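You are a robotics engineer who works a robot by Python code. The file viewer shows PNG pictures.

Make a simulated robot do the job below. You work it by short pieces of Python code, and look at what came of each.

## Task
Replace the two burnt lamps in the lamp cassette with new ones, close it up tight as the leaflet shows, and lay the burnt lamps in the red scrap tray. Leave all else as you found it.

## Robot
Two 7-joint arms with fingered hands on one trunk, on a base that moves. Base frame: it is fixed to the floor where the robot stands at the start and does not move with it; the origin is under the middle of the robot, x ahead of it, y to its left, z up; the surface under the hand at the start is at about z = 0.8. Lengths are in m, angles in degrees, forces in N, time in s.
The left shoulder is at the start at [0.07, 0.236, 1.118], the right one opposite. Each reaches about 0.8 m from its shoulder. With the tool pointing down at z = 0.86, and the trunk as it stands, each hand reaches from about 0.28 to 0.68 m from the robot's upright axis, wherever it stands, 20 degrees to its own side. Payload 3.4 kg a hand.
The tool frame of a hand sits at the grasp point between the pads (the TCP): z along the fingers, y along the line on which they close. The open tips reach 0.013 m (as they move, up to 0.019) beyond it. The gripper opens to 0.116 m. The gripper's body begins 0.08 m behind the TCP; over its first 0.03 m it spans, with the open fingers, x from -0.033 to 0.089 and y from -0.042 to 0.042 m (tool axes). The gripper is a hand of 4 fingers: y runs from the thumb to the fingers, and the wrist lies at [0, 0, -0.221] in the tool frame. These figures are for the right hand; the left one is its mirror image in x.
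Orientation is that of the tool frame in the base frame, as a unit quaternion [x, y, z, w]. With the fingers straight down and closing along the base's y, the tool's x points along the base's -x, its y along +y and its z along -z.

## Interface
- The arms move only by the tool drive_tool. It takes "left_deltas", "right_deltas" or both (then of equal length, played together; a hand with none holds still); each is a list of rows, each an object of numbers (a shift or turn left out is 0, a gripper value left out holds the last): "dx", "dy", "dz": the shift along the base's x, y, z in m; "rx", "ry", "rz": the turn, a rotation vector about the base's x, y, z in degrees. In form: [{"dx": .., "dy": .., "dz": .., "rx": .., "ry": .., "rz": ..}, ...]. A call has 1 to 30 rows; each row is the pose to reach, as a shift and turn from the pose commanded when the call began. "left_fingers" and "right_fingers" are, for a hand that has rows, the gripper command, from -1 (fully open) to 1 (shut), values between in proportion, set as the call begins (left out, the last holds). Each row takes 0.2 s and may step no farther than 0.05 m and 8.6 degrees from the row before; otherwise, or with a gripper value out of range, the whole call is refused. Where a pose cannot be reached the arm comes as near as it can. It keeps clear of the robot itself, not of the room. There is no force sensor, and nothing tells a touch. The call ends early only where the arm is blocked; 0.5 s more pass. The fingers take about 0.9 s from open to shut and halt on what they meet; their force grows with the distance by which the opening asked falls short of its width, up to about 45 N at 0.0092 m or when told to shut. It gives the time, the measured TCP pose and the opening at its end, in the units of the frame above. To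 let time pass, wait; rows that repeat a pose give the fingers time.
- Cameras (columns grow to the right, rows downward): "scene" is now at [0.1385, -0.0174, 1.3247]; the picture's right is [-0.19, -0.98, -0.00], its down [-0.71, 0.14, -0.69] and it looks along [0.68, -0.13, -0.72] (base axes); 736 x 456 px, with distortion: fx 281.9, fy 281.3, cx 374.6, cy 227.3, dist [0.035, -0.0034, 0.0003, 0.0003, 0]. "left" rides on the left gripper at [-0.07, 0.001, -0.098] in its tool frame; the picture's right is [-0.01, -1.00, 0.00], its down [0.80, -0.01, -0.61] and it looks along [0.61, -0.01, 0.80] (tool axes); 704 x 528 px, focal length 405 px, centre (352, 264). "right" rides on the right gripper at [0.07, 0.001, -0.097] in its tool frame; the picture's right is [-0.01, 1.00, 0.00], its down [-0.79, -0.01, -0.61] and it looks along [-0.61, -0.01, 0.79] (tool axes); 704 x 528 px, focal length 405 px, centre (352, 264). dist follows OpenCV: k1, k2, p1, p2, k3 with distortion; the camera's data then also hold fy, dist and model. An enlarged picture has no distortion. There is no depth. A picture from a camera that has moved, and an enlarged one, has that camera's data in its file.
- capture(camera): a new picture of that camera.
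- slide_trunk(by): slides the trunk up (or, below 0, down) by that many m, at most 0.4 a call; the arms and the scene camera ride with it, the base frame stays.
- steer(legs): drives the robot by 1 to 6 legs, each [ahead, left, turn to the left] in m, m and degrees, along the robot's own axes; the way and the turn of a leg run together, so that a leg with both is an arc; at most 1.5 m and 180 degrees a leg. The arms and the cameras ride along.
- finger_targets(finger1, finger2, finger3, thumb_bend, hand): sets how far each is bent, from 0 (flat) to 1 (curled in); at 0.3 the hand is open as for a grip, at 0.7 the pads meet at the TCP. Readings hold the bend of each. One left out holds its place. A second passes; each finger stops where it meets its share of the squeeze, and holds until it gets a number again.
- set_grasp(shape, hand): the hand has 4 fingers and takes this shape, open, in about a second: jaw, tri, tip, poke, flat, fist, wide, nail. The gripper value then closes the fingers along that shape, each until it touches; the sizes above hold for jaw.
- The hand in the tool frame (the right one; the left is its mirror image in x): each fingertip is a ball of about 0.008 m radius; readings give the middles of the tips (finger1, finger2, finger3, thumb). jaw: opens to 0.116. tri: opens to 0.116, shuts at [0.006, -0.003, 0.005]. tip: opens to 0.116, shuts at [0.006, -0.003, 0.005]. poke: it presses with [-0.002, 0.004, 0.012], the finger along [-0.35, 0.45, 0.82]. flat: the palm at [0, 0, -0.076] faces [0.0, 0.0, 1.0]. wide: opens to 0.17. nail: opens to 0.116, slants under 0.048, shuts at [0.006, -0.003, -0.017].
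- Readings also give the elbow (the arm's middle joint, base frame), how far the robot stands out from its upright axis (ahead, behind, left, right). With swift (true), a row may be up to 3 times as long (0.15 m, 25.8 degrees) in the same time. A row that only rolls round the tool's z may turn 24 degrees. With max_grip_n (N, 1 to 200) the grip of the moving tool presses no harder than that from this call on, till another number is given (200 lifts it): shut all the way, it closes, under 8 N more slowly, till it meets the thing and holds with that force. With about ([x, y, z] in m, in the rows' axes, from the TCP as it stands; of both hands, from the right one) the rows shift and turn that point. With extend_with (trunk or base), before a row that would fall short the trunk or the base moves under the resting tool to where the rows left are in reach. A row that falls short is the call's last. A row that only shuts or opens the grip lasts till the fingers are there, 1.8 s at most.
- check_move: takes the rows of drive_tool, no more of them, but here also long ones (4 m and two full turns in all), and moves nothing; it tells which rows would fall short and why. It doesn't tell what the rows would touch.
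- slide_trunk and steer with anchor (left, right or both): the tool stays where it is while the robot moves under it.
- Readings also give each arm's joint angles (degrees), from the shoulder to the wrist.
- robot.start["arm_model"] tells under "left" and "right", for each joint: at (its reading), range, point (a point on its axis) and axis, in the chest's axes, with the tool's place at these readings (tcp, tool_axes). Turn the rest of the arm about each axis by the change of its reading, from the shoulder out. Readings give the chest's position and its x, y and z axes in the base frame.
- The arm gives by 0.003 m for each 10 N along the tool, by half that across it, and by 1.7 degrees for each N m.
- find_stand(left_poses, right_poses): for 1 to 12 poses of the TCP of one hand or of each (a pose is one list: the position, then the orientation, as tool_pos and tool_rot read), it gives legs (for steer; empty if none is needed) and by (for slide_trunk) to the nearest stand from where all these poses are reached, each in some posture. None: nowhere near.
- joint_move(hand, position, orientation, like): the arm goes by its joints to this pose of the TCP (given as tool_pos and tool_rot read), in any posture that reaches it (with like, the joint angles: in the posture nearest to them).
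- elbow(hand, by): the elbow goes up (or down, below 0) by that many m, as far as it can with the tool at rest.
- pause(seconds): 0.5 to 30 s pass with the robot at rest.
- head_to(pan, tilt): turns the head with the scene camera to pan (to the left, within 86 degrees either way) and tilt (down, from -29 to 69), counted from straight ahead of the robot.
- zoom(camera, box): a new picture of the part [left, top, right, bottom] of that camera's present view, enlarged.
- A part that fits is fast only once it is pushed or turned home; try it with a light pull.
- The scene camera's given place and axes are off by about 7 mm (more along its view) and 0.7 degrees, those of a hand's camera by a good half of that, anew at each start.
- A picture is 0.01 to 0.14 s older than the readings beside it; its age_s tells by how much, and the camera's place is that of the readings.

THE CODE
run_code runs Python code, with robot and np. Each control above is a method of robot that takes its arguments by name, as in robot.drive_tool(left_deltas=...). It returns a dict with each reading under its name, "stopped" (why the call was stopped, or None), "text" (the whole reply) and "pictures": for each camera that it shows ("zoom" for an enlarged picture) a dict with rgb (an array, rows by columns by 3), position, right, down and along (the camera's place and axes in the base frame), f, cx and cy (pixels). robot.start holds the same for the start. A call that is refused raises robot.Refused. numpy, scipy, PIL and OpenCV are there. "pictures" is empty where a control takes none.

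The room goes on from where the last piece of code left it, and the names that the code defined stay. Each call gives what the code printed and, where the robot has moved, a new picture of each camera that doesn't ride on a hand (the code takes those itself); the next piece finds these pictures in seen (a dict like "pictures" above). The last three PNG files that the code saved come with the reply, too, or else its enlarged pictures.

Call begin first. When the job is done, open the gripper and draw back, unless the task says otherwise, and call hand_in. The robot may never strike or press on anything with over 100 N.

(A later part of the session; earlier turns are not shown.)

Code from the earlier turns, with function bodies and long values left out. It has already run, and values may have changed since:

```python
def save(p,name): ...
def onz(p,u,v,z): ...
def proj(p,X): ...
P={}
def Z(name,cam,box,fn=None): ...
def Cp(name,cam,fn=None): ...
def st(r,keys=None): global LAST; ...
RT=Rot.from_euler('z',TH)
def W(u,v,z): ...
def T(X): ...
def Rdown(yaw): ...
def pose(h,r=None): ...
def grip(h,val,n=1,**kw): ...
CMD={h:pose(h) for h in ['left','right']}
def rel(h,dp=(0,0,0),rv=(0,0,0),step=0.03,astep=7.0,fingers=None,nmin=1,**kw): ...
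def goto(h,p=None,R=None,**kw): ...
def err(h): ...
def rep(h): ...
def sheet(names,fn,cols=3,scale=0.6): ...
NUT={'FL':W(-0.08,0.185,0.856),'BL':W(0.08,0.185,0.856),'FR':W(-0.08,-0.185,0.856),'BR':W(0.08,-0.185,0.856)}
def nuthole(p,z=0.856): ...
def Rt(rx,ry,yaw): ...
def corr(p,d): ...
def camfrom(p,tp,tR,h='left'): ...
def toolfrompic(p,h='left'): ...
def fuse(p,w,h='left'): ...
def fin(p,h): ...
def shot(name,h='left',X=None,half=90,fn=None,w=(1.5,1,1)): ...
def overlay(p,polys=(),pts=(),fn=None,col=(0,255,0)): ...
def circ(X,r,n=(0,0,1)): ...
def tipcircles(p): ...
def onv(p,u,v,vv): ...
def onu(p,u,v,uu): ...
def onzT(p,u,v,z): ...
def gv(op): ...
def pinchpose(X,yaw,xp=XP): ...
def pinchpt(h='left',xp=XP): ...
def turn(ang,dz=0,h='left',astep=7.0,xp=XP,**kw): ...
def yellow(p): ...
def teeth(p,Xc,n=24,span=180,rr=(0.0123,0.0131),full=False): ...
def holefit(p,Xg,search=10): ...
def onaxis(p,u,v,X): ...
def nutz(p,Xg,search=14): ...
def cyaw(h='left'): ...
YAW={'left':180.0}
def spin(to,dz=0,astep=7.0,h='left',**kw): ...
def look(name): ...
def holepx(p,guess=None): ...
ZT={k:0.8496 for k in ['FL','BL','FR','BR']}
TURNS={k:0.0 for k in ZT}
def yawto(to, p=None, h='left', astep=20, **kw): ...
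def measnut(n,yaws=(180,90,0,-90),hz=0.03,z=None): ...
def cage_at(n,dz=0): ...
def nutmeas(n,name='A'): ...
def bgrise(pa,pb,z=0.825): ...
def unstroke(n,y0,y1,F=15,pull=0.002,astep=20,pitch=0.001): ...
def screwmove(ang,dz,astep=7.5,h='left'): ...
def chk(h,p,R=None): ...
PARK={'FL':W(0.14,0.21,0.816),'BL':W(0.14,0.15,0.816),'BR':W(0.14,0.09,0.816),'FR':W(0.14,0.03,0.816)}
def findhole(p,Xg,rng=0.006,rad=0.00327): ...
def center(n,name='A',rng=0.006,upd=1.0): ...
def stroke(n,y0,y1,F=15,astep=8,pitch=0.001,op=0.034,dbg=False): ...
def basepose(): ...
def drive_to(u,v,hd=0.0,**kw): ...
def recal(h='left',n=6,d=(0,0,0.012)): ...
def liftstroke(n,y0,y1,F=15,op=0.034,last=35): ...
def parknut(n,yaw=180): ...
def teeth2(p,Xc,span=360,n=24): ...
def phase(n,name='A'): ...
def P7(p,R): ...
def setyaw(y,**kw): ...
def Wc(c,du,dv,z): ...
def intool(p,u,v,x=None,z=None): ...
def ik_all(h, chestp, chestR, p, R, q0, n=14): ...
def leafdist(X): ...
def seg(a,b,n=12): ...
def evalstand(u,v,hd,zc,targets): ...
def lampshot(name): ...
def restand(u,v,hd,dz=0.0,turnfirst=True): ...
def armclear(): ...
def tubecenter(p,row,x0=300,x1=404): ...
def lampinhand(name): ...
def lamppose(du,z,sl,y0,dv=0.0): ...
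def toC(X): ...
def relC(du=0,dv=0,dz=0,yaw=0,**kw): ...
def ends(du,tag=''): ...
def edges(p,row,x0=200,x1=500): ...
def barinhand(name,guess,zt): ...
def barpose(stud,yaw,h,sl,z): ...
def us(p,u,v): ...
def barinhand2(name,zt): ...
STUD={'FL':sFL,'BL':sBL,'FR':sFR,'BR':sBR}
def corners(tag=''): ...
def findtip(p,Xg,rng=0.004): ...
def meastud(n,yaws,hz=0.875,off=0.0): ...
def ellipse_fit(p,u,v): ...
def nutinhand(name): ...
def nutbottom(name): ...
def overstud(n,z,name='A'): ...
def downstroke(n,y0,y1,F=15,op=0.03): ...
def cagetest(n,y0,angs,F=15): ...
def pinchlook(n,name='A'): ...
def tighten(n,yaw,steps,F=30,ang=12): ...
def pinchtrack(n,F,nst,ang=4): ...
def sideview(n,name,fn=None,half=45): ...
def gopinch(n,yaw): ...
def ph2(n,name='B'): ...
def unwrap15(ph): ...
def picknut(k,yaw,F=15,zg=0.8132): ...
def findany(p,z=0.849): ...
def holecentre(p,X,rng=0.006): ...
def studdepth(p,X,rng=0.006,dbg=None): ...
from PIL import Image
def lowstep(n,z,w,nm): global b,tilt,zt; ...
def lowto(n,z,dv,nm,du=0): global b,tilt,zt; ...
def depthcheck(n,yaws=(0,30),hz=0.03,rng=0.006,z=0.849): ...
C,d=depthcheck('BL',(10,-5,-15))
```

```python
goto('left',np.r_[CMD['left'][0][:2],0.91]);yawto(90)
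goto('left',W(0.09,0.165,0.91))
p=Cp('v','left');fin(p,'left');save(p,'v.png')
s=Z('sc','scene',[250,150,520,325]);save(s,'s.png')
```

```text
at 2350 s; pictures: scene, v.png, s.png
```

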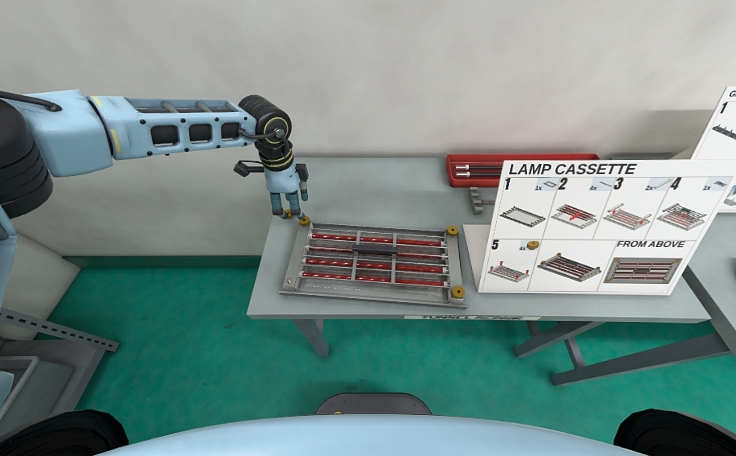

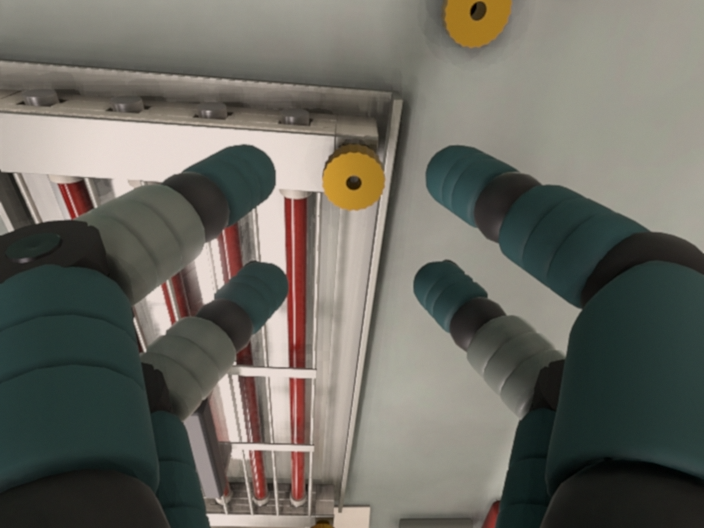

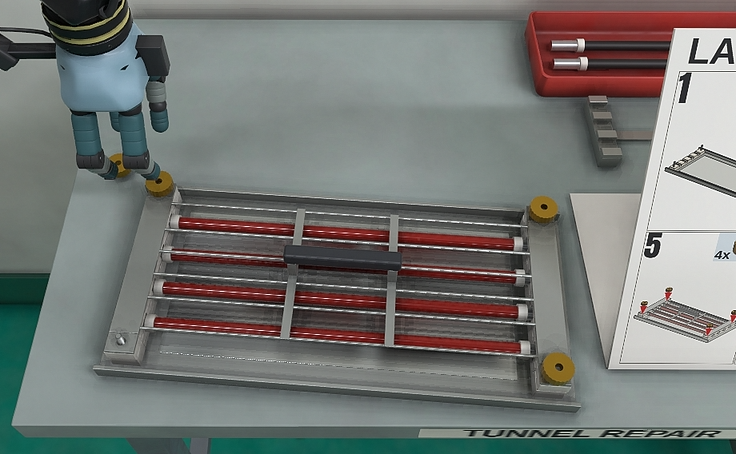

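```python
NUT['BL']=onz(P['v'],353,183,0.849);print(T(NUT['BL']))
Y,nm=measnut('BL',(150,90,20,-50));NUT['BL']=Y.copy()
C,d=depthcheck('BL',(-15,-5,10))
goto('left',np.r_[CMD['left'][0][:2],0.895]);yawto(90)
g=T(NUT['BL'])+np.array([-0.16*np.cos(np.radians(5)),0.16*np.sin(np.radians(5)),0])
goto('left',W(g[0],g[1],0.895));goto('left',W(g[0],g[1],0.875))
recal(n=8);goto('left',W(g[0],g[1],0.875),Rdown(90))
p=Cp('v','left');fin(p,'left');save(p,'v.png');print(g,proj(p,W(g[0],g[1],0.8445)))
sheet(nm+['d0','d1'],'a.png')
```

```text
[0.0912 0.1539 0.849 ]
   150 [0.0916 0.1543 0.849 ] 3.44 0.84
   90 [0.0919 0.1535 0.849 ] 3.44 0.85
   20 [0.0909 0.1536 0.849 ] 3.45 0.85
   -50 [0.0906 0.154  0.849 ] 3.43 0.86
BL [0.0913 0.1539 0.8498] [0.0006, 0.0006, 0.0002, 0.0006]
   BL -15 [4.62, 5.9, 27.79, 3.31] [0.0905 0.1537]
   BL -5 [4.66, 5.59, 27.59, 3.31] [0.0909 0.1536]
   BL 10 [4.66, 5.72, 27.48, 3.29] [0.0912 0.1536]
BL depth 4.66
recal [ 0.3  0.3 -0.5] [ 0.28  0.   -0.16] [0.7 0.6 0.7]
[-0.068   0.1679  0.8498] [[349.8844 194.1478]]
at 2373 s; pictures: scene, v.png, a.png
```

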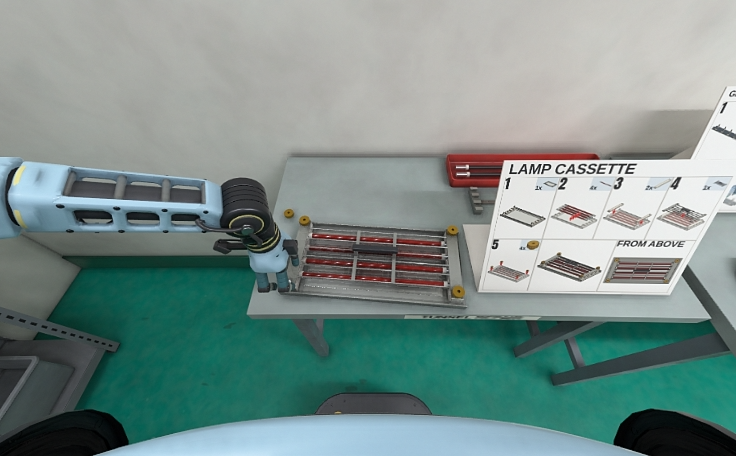

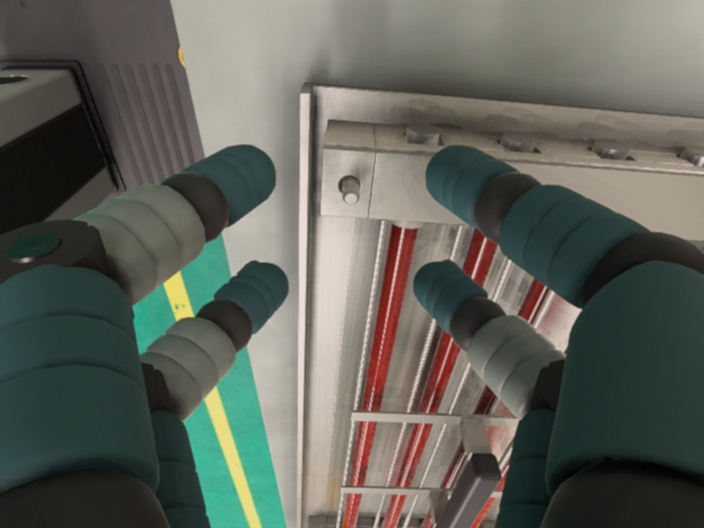

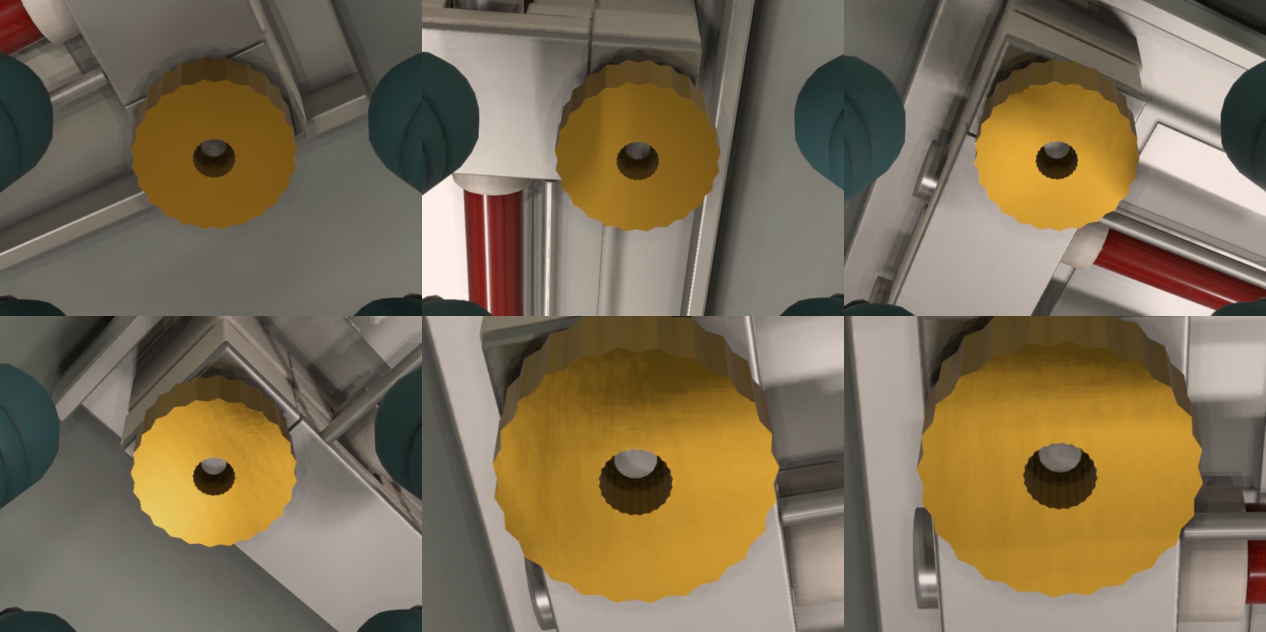

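```python
STUD['FL'][:2]=onzT(P['v'],351,198,0.8445)[:2];print(STUD['FL'])
Y,imgs=meastud('FL',(90,20,-50,130,180))
STUD['FL'][:2]=T(Y)[:2];NUT['FL']=np.r_[Y[:2],0.8535]
goto('left',np.r_[CMD['left'][0][:2],0.905]);yawto(90)
goto('left',np.r_[PARK['FL'][:2],0.905],fingers=gv(0.028));yawto(140);goto('left',np.r_[PARK['FL'][:2],0.86])
p=Cp('v','left');fin(p,'left')
tips=[pose('left')[0]*[1,1,0]+pose('left')[1].apply(t)*[1,1,0]+[0,0,0.808] for t in LAST['left_fingertips']]
im=overlay(p,[circ(t,0.008) for t in tips]+[circ(PARK['FL'],0.013)]);Image.fromarray(im).save('v.png')
```

```text
[-0.0677  0.1664  0.    ]
   90 [-0.0682  0.1659  0.844 ] 1.96 0.72
   20 [-0.0691  0.166   0.844 ] 2.08 0.65
   -50 [-0.0685  0.1666  0.844 ] 2.06 0.55
   130 [-0.0675  0.1667  0.844 ] 2.02 0.66
   180 [-0.068   0.1676  0.844 ] 2.0 0.61
FL [-0.0683  0.1667  0.845 ] [0.0002, 0.0006, 0.0005, 0.0005, 0.0008]
at 2388 s; pictures: scene, v.png
```

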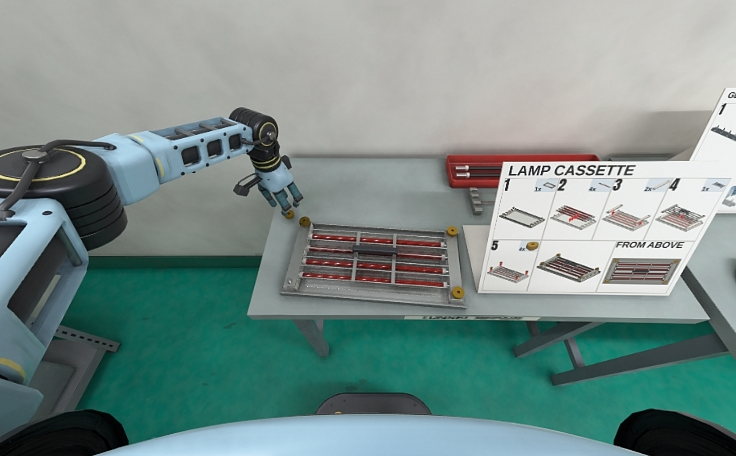

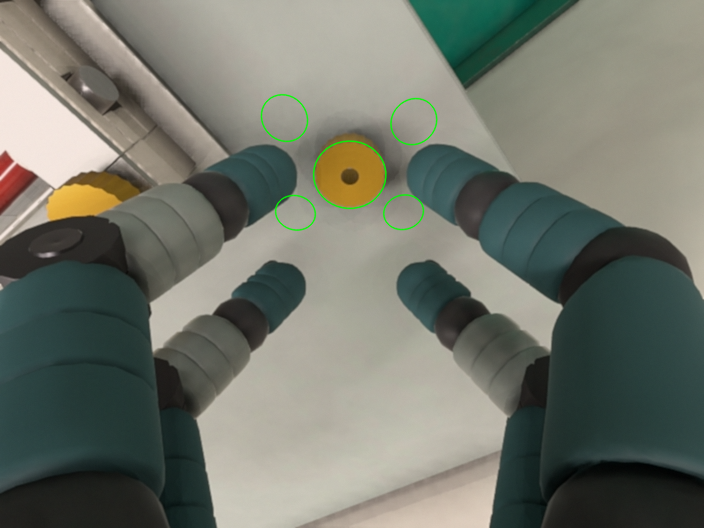

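```python
picknut('FL',50)
goto('left',np.r_[NUT['FL'][:2],0.90],step=0.035)
goto('left',np.r_[NUT['FL'][:2],0.867],step=0.015)
b,zt,tilt=nutbottom('D');print(b,zt,tilt,err('left'))
tp,tR=P['D']['fused'];print('tcp',T(tp),'bottom',T(tp+tR.apply([b[0],b[1],zt+0.016])),'stud',T(NUT['FL']))
sheet(['A','B','C','D'],'a.png')
```

```text
nut at [0.1409 0.2108 0.816 ] 0.87
A px 342 216 top mm [-0.5  0.1] tilt deg [-1.1  0.4] bottom mm [-0.8  0.2] r 3.19 tips [0.0225, 0.0218, -0.0219, -0.0227]
B px 337 218 top mm [-0.3  0.4] tilt deg [-1.4  0.4] bottom mm [-0.7  0.5] r 3.20 tips [0.0112, 0.0095, -0.0093, -0.0081]
C px 321 217 top mm [-0.4  1.7] tilt deg [-1.9 -4.5] bottom mm [-0.9  0.5] r 3.18 tips [0.0059, 0.0039, -0.0035, -0.0007]
D px 329 215 top mm [-0.5  1.1] tilt deg [-1.8 -4.2] bottom mm [-1. -0.] r 3.18 tips [0.0059, 0.0026, -0.0043, -0.0007]
[-0.0003 -0.    ] -0.00021384483033647051 [-0.0314 -0.0734] (array([-0.0123, -0.718 ,  0.8   ]), array([-0.0398,  0.1074,  0.2892]))
tcp [-0.0683  0.1666  0.8675] bottom [-0.0681  0.1668  0.8517] stud [-0.0683  0.1667  0.8535]
at 2401 s; pictures: scene, a.png
```

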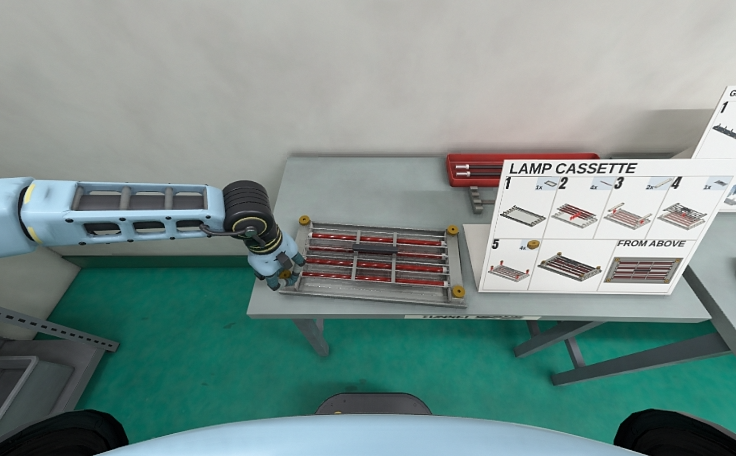

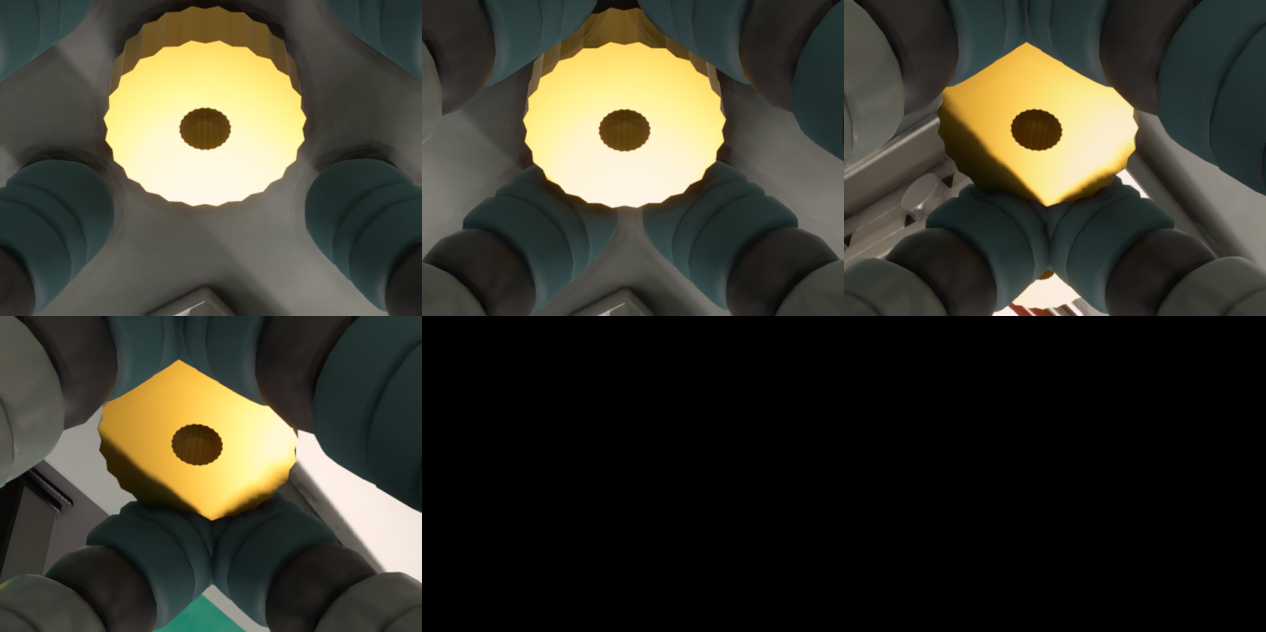

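```python
ty=RT.inv().apply(CMD['left'][1].apply([0,1,0]))
for z,k,nm in [(0.860,0,'A'),(0.856,-0.0004,'B'),(0.8535,-0.0008,'C'),(0.8522,-0.0008,'D')]:
    lowto('FL',z,k*ty[1],nm,du=k*ty[0])
    if np.abs(tilt).max()>0.15: break
sheet(['A','B','C','D'],'a.png')
```

```text
A px 329 215 top mm [-0.5  1.1] tilt deg [-2.1 -4.1] bottom mm [-1.1 -0. ] r 3.21 tips [0.0059, 0.0026, -0.0043, -0.0007]
   tcp [-0.0687  0.1662  0.8604] bottom [-0.0684  0.1665  0.8446] zt -0.2
B px 329 215 top mm [-0.5  1.1] tilt deg [-2.2 -4.2] bottom mm [-1.1 -0. ] r 3.21 tips [0.0059, 0.0026, -0.0043, -0.0007]
   tcp [-0.0678  0.1659  0.8561] bottom [-0.0675  0.1662  0.8403] zt -0.2
C px 330 215 top mm [-0.5  1. ] tilt deg [-1.9 -2.2] bottom mm [-1.1  0.4] r 3.19 tips [0.0059, 0.0026, -0.0043, -0.0007]
   tcp [-0.0677  0.166   0.854 ] bottom [-0.0678  0.1665  0.8382] zt -0.2
D px 329 215 top mm [-0.5  1.1] tilt deg [-1.3  0.2] bottom mm [-0.9  1.2] r 3.19 tips [0.0071, 0.0026, -0.0043, -0.0007]
   tcp [-0.0674  0.1661  0.8524] bottom [-0.0682  0.167   0.8367] zt -0.3
at 2405 s; pictures: scene, a.png
```

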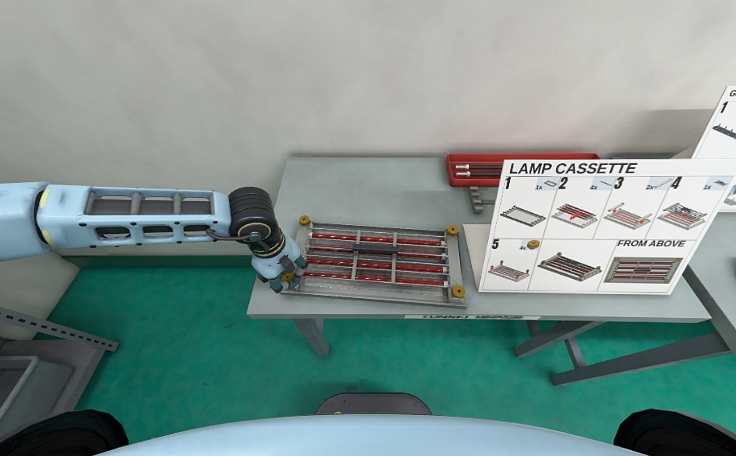

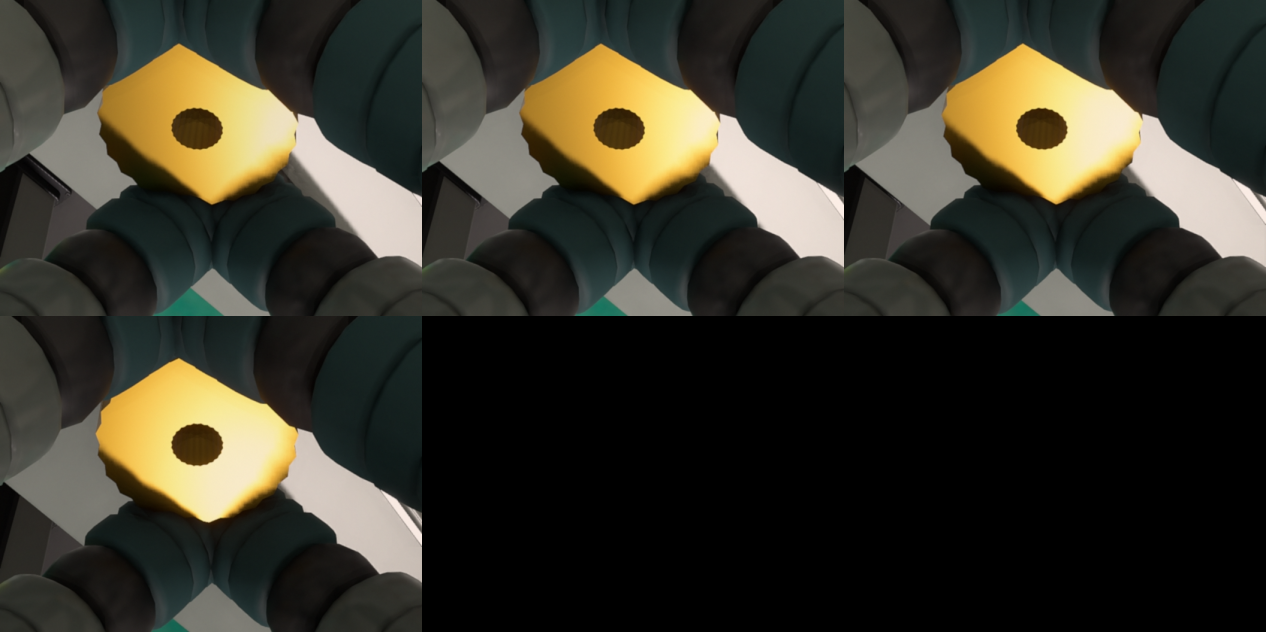

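```python
lowto('FL',0.8519,0,'A')
screwmove(-170,-0.001)
b,zt,tilt=nutbottom('B');tp,tR=P['B']['fused'];print('   tcp',T(tp),'zt %.1f'%(zt*1000),'top z %.4f'%(tp[2]-zt))
grip('left',gv(0.03))
ZT['FL']=0.8528;TURNS['FL']=-170
c=center('FL','D');print(c)
assert c[2]>0.5 and np.linalg.norm(c[1])<2
for i in range(2): downstroke('FL',178,-122)
goto('left',cage_at('FL',0.025),step=0.02)
C,d=depthcheck('FL',(-15,0,15),z=ZT['FL'])
sheet(['d0','d1','d2'],'a.png')
```

```text
A px 336 215 top mm [-0.5  0.6] tilt deg [-1.2  0.4] bottom mm [-0.9  0.7] r 3.20 tips [0.0071, 0.0026, -0.0043, -0.0007]
   tcp [-0.0679  0.1665  0.8522] bottom [-0.0683  0.1672  0.8365] zt -0.3
B px 344 226 top mm [ 0.5 -0.1] tilt deg [-0.4  0.6] bottom mm [0.4 0.1] r 3.31 tips [0.0076, 0.0026, -0.005, 0.001]
   tcp [-0.0684  0.1667  0.8513] zt -1.9 top z 0.8532
(array([0.508 , 0.065 , 0.8528]), array([0.0183, 0.1946]), np.float64(0.7883377579021168), (341, 227))
FL turns -1.31 zexp 0.8520 before [ 0.2 -0.1] (343, 231) after [-0.2  0.6] (353, 237) s 0.80 q7 -140.4 t 2429.6
   phase (10.3, 0.203)
FL turns -2.14 zexp 0.8513 before [0.2 0.7] (355, 226) after [-0.3  0.7] (361, 229) s 0.79 q7 -140.9 t 2447.0
   phase (9.3, 0.208)
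   FL -15 [7.0, 3.26, 27.65, 3.32] [-0.0684  0.167 ]
   FL 0 [7.02, 3.37, 27.52, 3.32] [-0.0688  0.1666]
   FL 15 [7.02, 2.68, 27.2, 3.31] [-0.0686  0.1666]
FL depth 7.02
at 2453 s; pictures: scene, a.png
```

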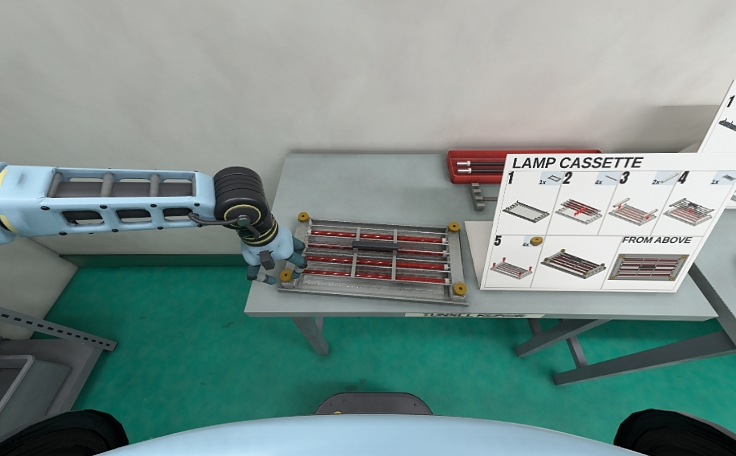

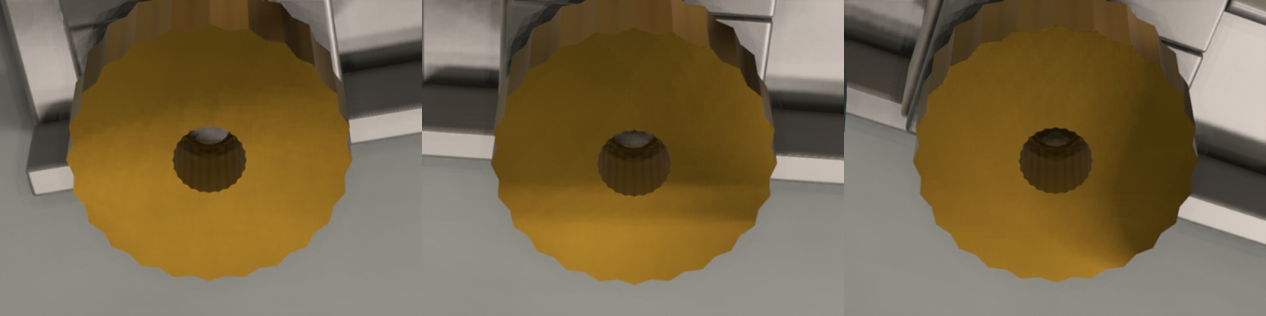

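```python
for i in range(5):
    ang=float(np.clip((d-5.15)*360*0.75,60,300))
    downstroke('FL',178,178-ang)
    goto('left',cage_at('FL',0.025),step=0.02)
    d0=d;C,d=depthcheck('FL',(-10,-20),z=ZT['FL']);print('ang',ang,'dd %.2f'%(d0-d))
    if d<5.35: break
sheet(['d0','d1'],'a.png')
```

```text
FL turns -2.97 zexp 0.8505 before [0.7 0.9] (367, 234) after [-1.1 -0.4] (356, 213) s 0.80 q7 -141.4 t 2470.6
   phase (5.7, 0.209)
   FL -10 [6.68, 3.78, 27.65, 3.32] [-0.0683  0.1666]
   FL -20 [6.7, 3.51, 27.56, 3.34] [-0.0688  0.1668]
FL depth 6.69
ang 300.0 dd 0.33
FL turns -3.81 zexp 0.8498 before [ 0.4 -0.2] (348, 233) after [-0.3 -0.1] (355, 220) s 0.81 q7 -141.2 t 2492.5
   phase (1.4, 0.196)
   FL -10 [5.96, 4.79, 27.84, 3.34] [-0.0681  0.167 ]
   FL -20 [5.98, 4.27, 27.97, 3.33] [-0.0684  0.167 ]
FL depth 5.97
ang 300.0 dd 0.72
FL turns -4.42 zexp 0.8492 before [ 0.3 -0.5] (342, 231) after [-1.2  0.4] (340, 239) s 0.61 q7 -62.2 t 2512.7
   phase (3.2, 0.201)
   FL -10 [5.7, 5.41, 27.79, 3.34] [-0.0692  0.1666]
   FL -20 [5.72, 4.79, 27.93, 3.32] [-0.0687  0.1666]
FL depth 5.71
ang 221.4000000000001 dd 0.26
FL turns -4.84 zexp 0.8493 before [0.2 0.1] (349, 226) after [-1.4 -1.3] (345, 236) s 0.89 q7 6.5 t 2530.4
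   phase (7.6, 0.19)
   FL -10 [6.16, 4.68, 27.96, 3.35] [-0.0689  0.1671]
   FL -20 [6.18, 4.17, 27.78, 3.34] [-0.0691  0.1665]
FL depth 6.17
ang 151.19999999999987 dd -0.46
FL turns -5.61 zexp 0.8490 before [0.3 0.1] (345, 223) after [-0.6  1. ] (362, 241) s 0.68 q7 -116.1 t 2550.6
   phase (11.7, 0.215)
   FL -10 [6.32, 4.33, 28.01, 3.34] [-0.0689  0.1664]
   FL -20 [6.36, 3.86, 27.89, 3.35] [-0.069   0.1671]
FL depth 6.34
ang 275.39999999999986 dd -0.17
at 2555 s; pictures: scene, a.png
```

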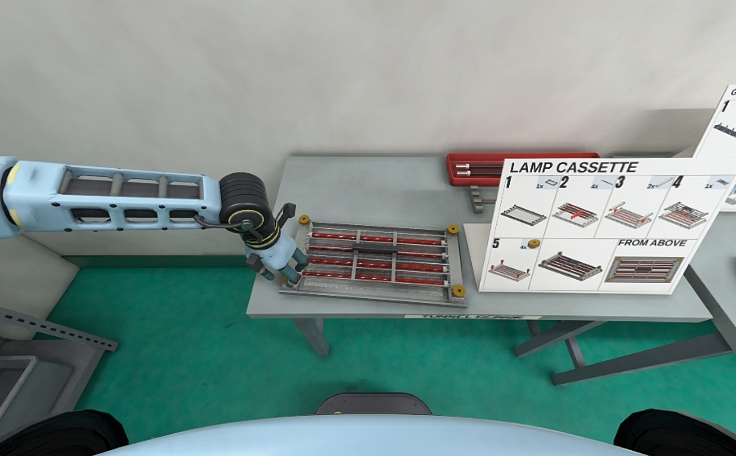

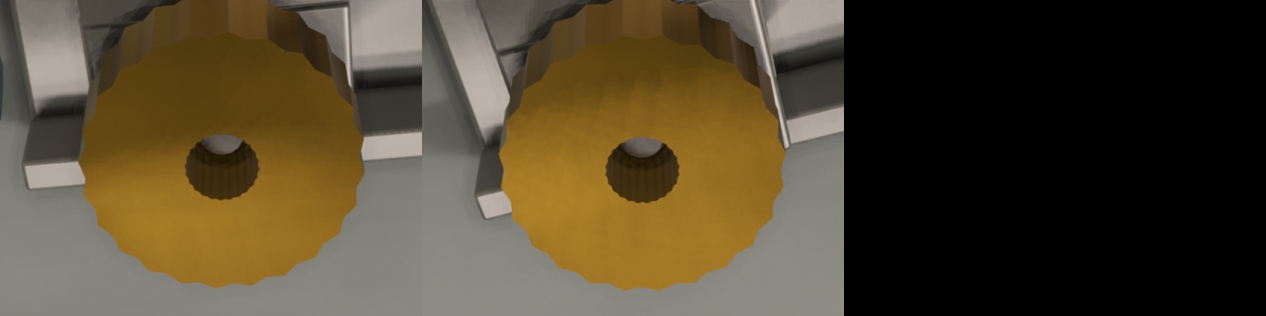

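```python
for i in range(3):
    ZT['FL']=0.8447+d/1000+0.0005
    ang=float(np.clip((d-4.95)*360,60,300))
    stroke('FL',178,178-ang,op=0.03)
    goto('left',cage_at('FL',0.025),step=0.02)
    d0=d;C,d=depthcheck('FL',(-10,-20),z=0.8447+d/1000-0.0005);print('ang',ang,'dd %.2f'%(d0-d))
    if d<5.35: break
sheet(['A','C','d0','d1'],'a.png')
```

```text
FL turns -6.44 zexp 0.8507 before [-0.7 -0.2] (342, 224) after [-0.9 -0.4] (357, 213) s 0.81 q7 -140.8 t 2571.8
   FL -10 [5.76, 5.14, 27.67, 3.29] [-0.0678  0.167 ]
   FL -20 [5.78, 4.51, 27.65, 3.29] [-0.068   0.1668]
FL depth 5.77
ang 300.0 dd 0.57
FL turns -7.26 zexp 0.8501 before [-0.7 -0.1] (352, 222) after [-0.7 -0.5] (355, 218) s 0.80 q7 -136.0 t 2593.5
   FL -10 [5.28, 5.74, 27.69, 3.32] [-0.0682  0.167 ]
   FL -20 [5.26, 5.24, 27.67, 3.31] [-0.0683  0.1671]
FL depth 5.27
ang 295.19999999999976 dd 0.50
at 2599 s; pictures: scene, a.png
```

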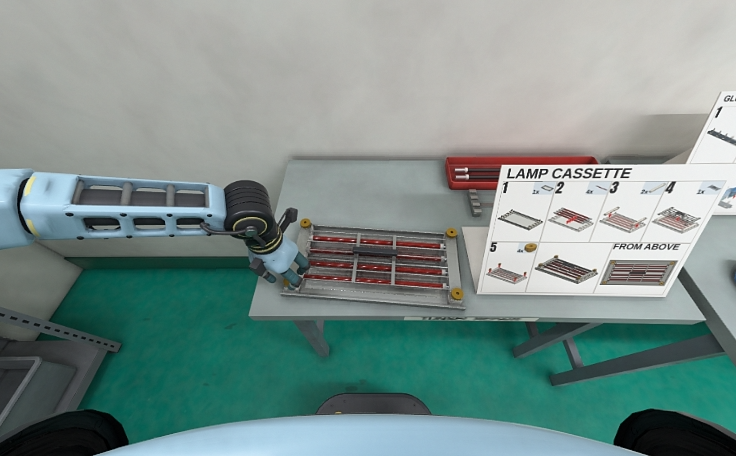

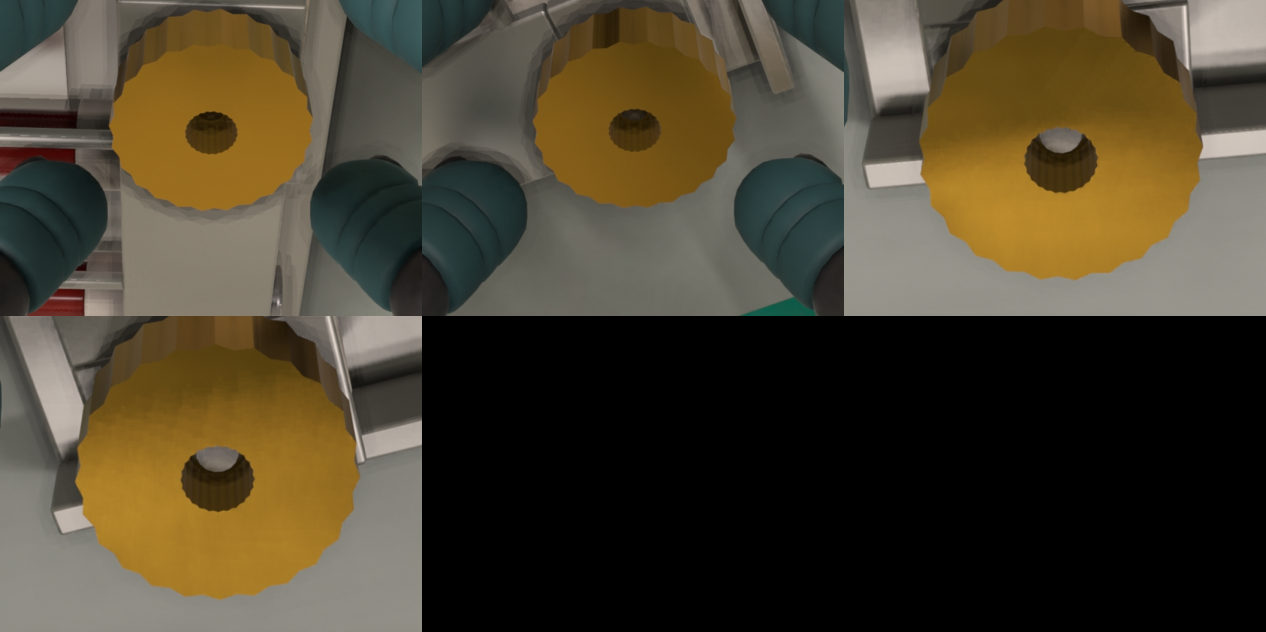

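```python
def tighten2(n,yaw,steps,F=25,ang=30,sub=2):
    goto('left',cage_at(n,0.022),step=0.02,fingers=gv(0.038));yawto(yaw)
    X=np.r_[NUT[n][:2],ZT[n]-0.0048];p,R=pinchpose(X,yaw);goto('left',p+[0,0,0.02],R);goto('left',p,step=0.008)
    Xc,ph,px,s=pinchlook(n,'A');print('start',T(Xc),ph,px,round(s,2));out=[ph];ok=s>0.6
    for i in range(steps if ok else 0):
        X0=Xc
        if np.linalg.norm((Xc-pinchpt())[:2])>0.0006: rel('left',np.r_[0.7*(Xc-pinchpt())[:2],0])
        r=grip('left',1,max_grip_n=F);log=[]
        for j in range(sub+1):
            if j: r=spin(YAW['left']-ang/sub,astep=2.5)
            t=[t[1] for t in r['left_fingertips'][1:3]];Xb,_,pb,sb=pinchlook(n,'B');log.append((t,pb))
            if abs(pb[1]-205)>28 or t[0]-t[1]<0.023: print('   slipping');break
        grip('left',gv(0.038));Xc,ph,px,s=pinchlook(n,'C');print(i,'moved %.1f'%((out[-1]-ph+2)%15-2),T(Xc)[:2],px,round(s,2),log);out.append(ph)
        if s<0.6 or np.linalg.norm(Xc-X0)>0.0028: print('STOP: shifted');ok=False;break
    rel('left',(0,0,0.024),step=0.012)
    sheet(['A','B','C'],'a.png');return ok
NUT['FL'][:2]=C[:2];ZT['FL']=0.8495
ok=tighten2('FL',160,6,ang=32)
if ok: C,d=depthcheck('FL',(-10,-20))
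```

```text
start [-0.0685  0.1681  0.8495] 5.5 (349, 203) 0.88
0 moved 0.0 [-0.0675  0.1667] (348, 215) 0.88 [([0.0187, -0.0168], (342, 217)), ([0.017, -0.0168], (344, 220)), ([0.0158, -0.0151], (345, 220))]
1 moved -2.0 [-0.0681  0.166 ] (336, 215) 0.89 [([0.014, -0.0138], (351, 209)), ([0.014, -0.0138], (350, 211)), ([0.014, -0.0138], (347, 211))]
2 moved 0.5 [-0.0679  0.1669] (338, 200) 0.95 [([0.0137, -0.0146], (347, 216)), ([0.0128, -0.014], (350, 215)), ([0.014, -0.014], (348, 214))]
3 moved 3.0 [-0.0681  0.1669] (333, 205) 0.9 [([0.0136, -0.0121], (343, 201)), ([0.0136, -0.0121], (344, 200)), ([0.0136, -0.0121], (342, 201))]
4 moved 1.7 [-0.0682  0.1665] (337, 208) 0.87 [([0.0152, -0.0137], (343, 202)), ([0.0159, -0.0137], (340, 204)), ([0.0149, -0.0137], (341, 203))]
5 moved 1.7 [-0.0682  0.1668] (343, 212) 0.84 [([0.014, -0.0127], (342, 210)), ([0.014, -0.0127], (342, 209)), ([0.014, -0.0127], (344, 208))]
   FL -10 [4.78, 5.39, 27.12, 3.32] [-0.0679  0.1665]
   FL -20 [4.82, 5.84, 27.34, 3.32] [-0.0684  0.1667]
FL depth 4.80
at 2662 s; pictures: scene, a.png
```

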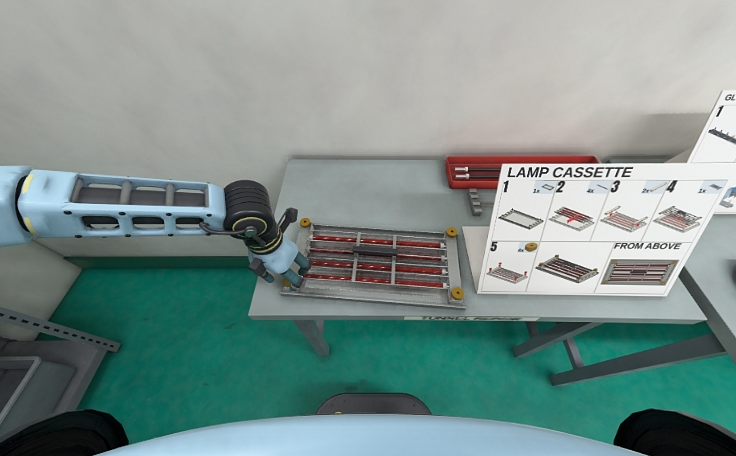

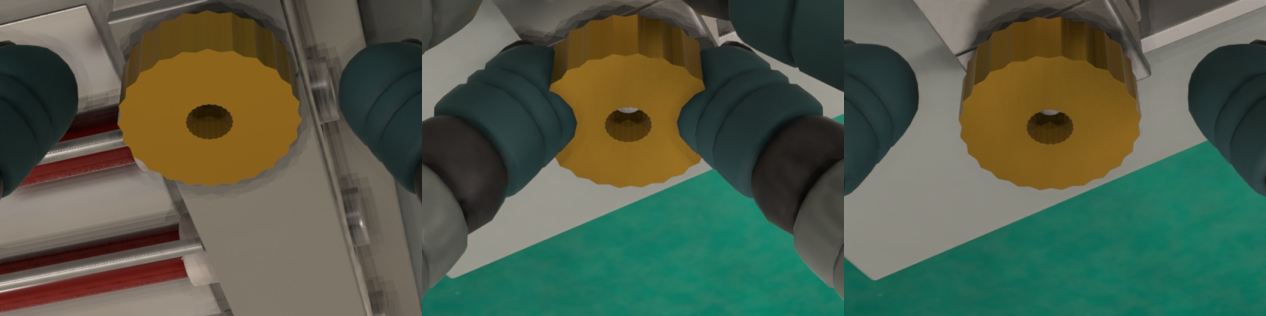

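```python
NUT['FL'][:2]=C[:2];ZT['FL']=0.849
ok=tighten2('FL',0,4,ang=22,sub=2)
if ok: C,d=depthcheck('FL',(-20,-10,0))
```

```text
start [-0.0683  0.166   0.849 ] 0.9 (344, 197) 0.86
0 moved 4.0 [-0.068   0.1666] (341, 219) 0.86 [([0.0156, -0.0162], (346, 209)), ([0.0156, -0.0162], (344, 210)), ([0.0156, -0.0162], (344, 211))]
1 moved 8.8 [-0.0686  0.1668] (340, 211) 0.83 [([0.015, -0.0119], (332, 212)), ([0.015, -0.0119], (334, 216)), ([0.0139, -0.0119], (336, 213))]
2 moved 6.5 [-0.0691  0.1673] (360, 215) 0.84 [([0.0201, -0.018], (345, 211)), ([0.0149, -0.0126], (335, 221)), ([0.0144, -0.0135], (340, 214))]
3 moved 7.6 [-0.069   0.1675] (352, 224) 0.84 [([0.0192, -0.017], (341, 207)), ([0.0155, -0.0122], (337, 220)), ([0.0141, -0.0122], (341, 222))]
   FL -20 [4.68, 5.9, 27.41, 3.31] [-0.0683  0.1666]
   FL -10 [4.68, 5.87, 27.67, 3.33] [-0.0681  0.1667]
   FL 0 [4.74, 4.2, 27.65, 3.32] [-0.0682  0.1661]
FL depth 4.68
at 2708 s; pictures: scene, a.png
```

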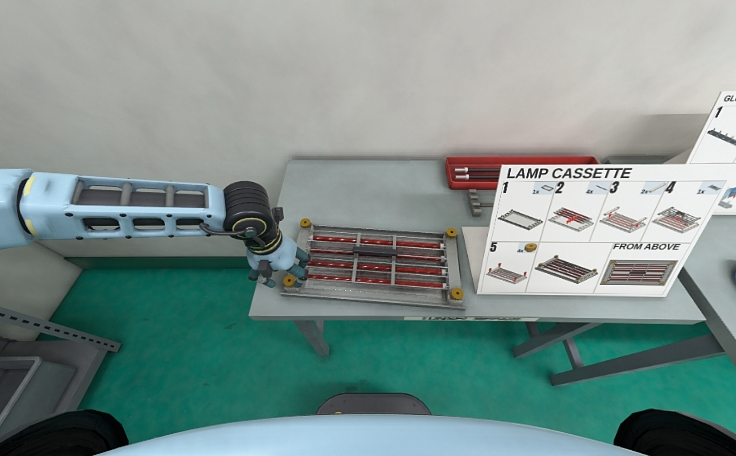

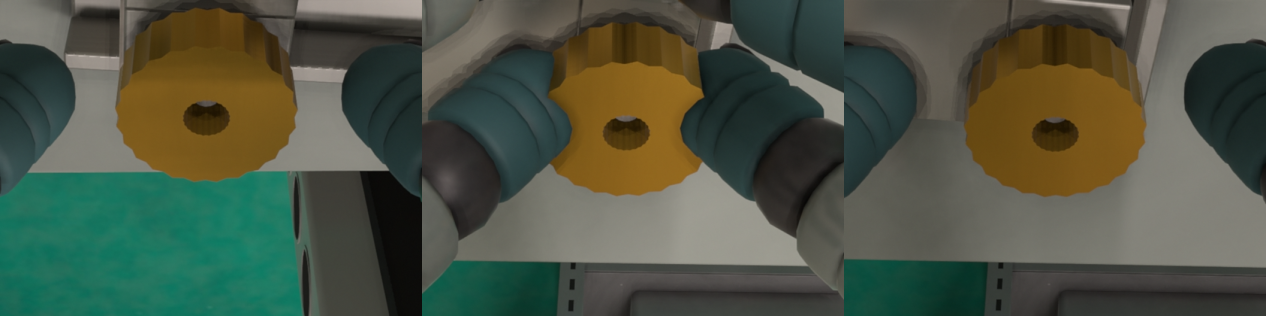

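```python
NUT['FL'][:2]=C[:2]
ok=tighten2('FL',0,6,ang=13,sub=1)
if ok: C,d=depthcheck('FL',(-20,-10,0))
```

```text
start [-0.0679  0.1662  0.849 ] 4.1 (349, 202) 0.86
0 moved -0.3 [-0.0692  0.1664] (338, 223) 0.86 [([0.0132, -0.0128], (339, 210)), ([0.0132, -0.0128], (337, 200))]
1 moved 2.8 [-0.0684  0.1667] (332, 202) 0.84 [([0.0158, -0.0135], (330, 201)), ([0.0158, -0.0135], (329, 203))]
2 moved 7.5 [-0.068   0.1663] (333, 201) 0.84 [([0.016, -0.0129], (330, 202)), ([0.0156, -0.0119], (335, 202))]
3 moved -1.4 [-0.0696  0.1672] (352, 226) 0.84 [([0.0145, -0.0125], (339, 208)), ([0.0145, -0.0125], (339, 218))]
4 moved 8.3 [-0.069   0.1668] (348, 213) 0.83 [([0.0234, -0.0157], (320, 201)), ([0.016, -0.0114], (318, 203))]
5 moved -2.0 [-0.0689  0.1668] (345, 216) 0.85 [([0.0159, -0.0139], (344, 207)), ([0.0159, -0.0126], (330, 213))]
   FL -20 [4.56, 6.35, 27.75, 3.32] [-0.0685  0.1666]
   FL -10 [4.58, 5.85, 27.73, 3.33] [-0.0683  0.1662]
   FL 0 [4.62, 4.91, 28.0, 3.32] [-0.0686  0.1669]
FL depth 4.58
at 2753 s; pictures: scene, a.png
```

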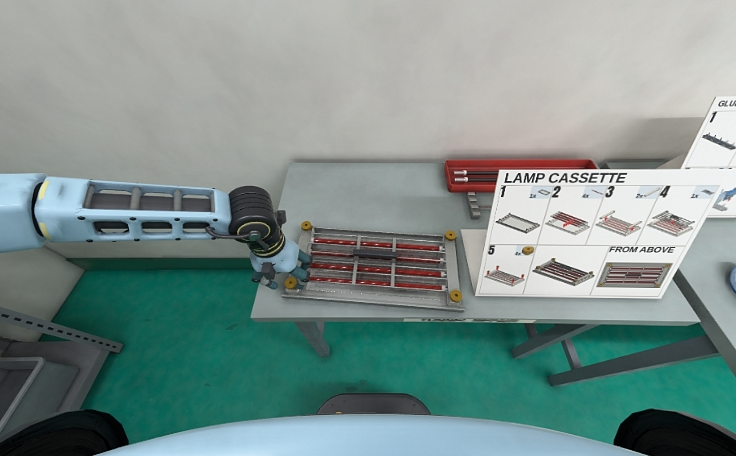

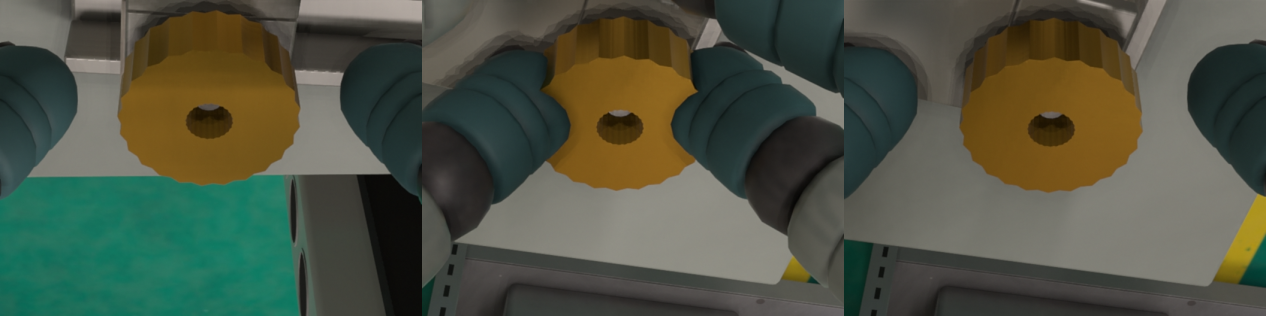

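```python
NUT['FL'][:2]=C[:2]
ok=tighten2('FL',0,6,ang=10,sub=1)
if ok: C,d=depthcheck('FL',(-20,-10,0))
```

```text
start [-0.0684  0.1672  0.849 ] 4.2 (331, 198) 0.86
0 moved -2.0 [-0.0686  0.1666] (340, 212) 0.84 [([0.0152, -0.0134], (337, 213)), ([0.0157, -0.0134], (337, 214))]
1 moved 2.2 [-0.069   0.1667] (338, 219) 0.85 [([0.0218, -0.0198], (338, 200)), ([0.0148, -0.0121], (332, 198))]
2 moved -0.2 [-0.0679  0.1663] (339, 209) 0.84 [([0.017, -0.0126], (330, 211)), ([0.0152, -0.0119], (336, 213))]
   slipping
3 moved 11.2 [-0.0683  0.1664] (338, 210) 0.83 [([0.0134, -0.01], (330, 255))]
   slipping
4 moved 8.1 [-0.0665  0.1703] (304, 225) 0.25 [([0.0161, -0.0123], (326, 205)), ([0.005, -0.0018], (330, 315))]
STOP: shifted
at 2789 s; pictures: scene, a.png
```

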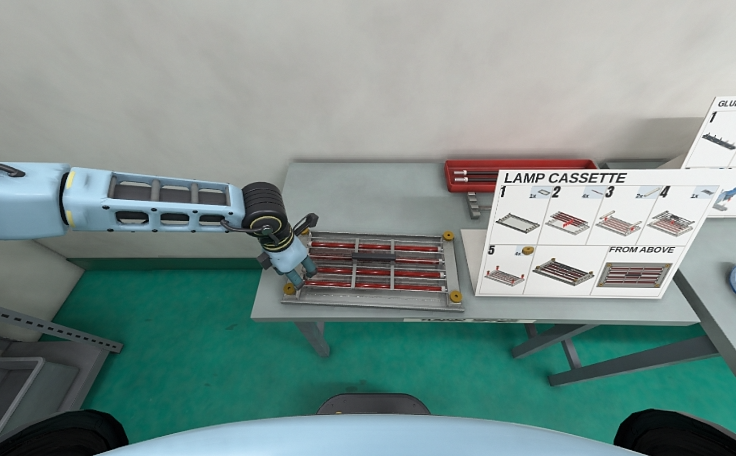

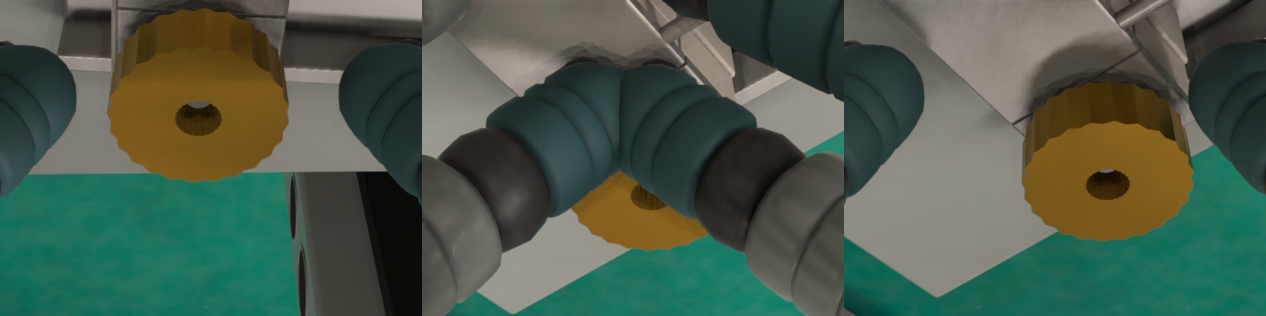

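```python
def relocate(n,guess,yaw=0):
    goto('left',np.r_[CMD['left'][0][:2],0.895],step=0.02,fingers=gv(0.038));goto('left',np.r_[guess[:2],0.895]);yawto(yaw)
    p=shot('_r',X=np.r_[guess[:2],0.849],half=130);X=findany(p)
    u,v,rad,s=findhole(p,np.r_[guess[:2],0.849],0.02) if X is None else findhole(p,X,0.005)
    X=onz(p,u,v,0.849);print(n,'found',T(X),round(s,2));assert s>0.6
    NUT[n]=X;ZT[n]=0.849
relocate('FL',W(-0.082,0.167,0),-20)
C,d=depthcheck('FL',(-20,-10,0));NUT['FL']=C;sheet(['_r','d0','d1'],'a.png')
relocate('BL',NUT['FL']+RT.apply([0.16,-0.008,0]),0)
C,d=depthcheck('BL',(-15,-5,10));NUT['BL']=C;sheet(['_r','d0','d1'],'b.png')
```

```text
FL found [-0.0811  0.1668  0.849 ] 0.86
   FL -20 [4.56, 6.4, 27.7, 3.3] [-0.0814  0.1673]
   FL -10 [4.54, 6.12, 27.72, 3.3] [-0.0816  0.1676]
   FL 0 [4.62, 4.39, 27.46, 3.3] [-0.0808  0.168 ]
FL depth 4.56
BL found [0.079  0.1596 0.849 ] 0.89
   BL -15 [4.6, 6.33, 27.86, 3.3] [0.078  0.1598]
   BL -5 [4.6, 6.6, 27.71, 3.3] [0.0786 0.1603]
   BL 10 [4.56, 7.27, 27.74, 3.3] [0.0784 0.1597]
BL depth 4.60
at 2802 s; pictures: scene, a.png, b.png
```

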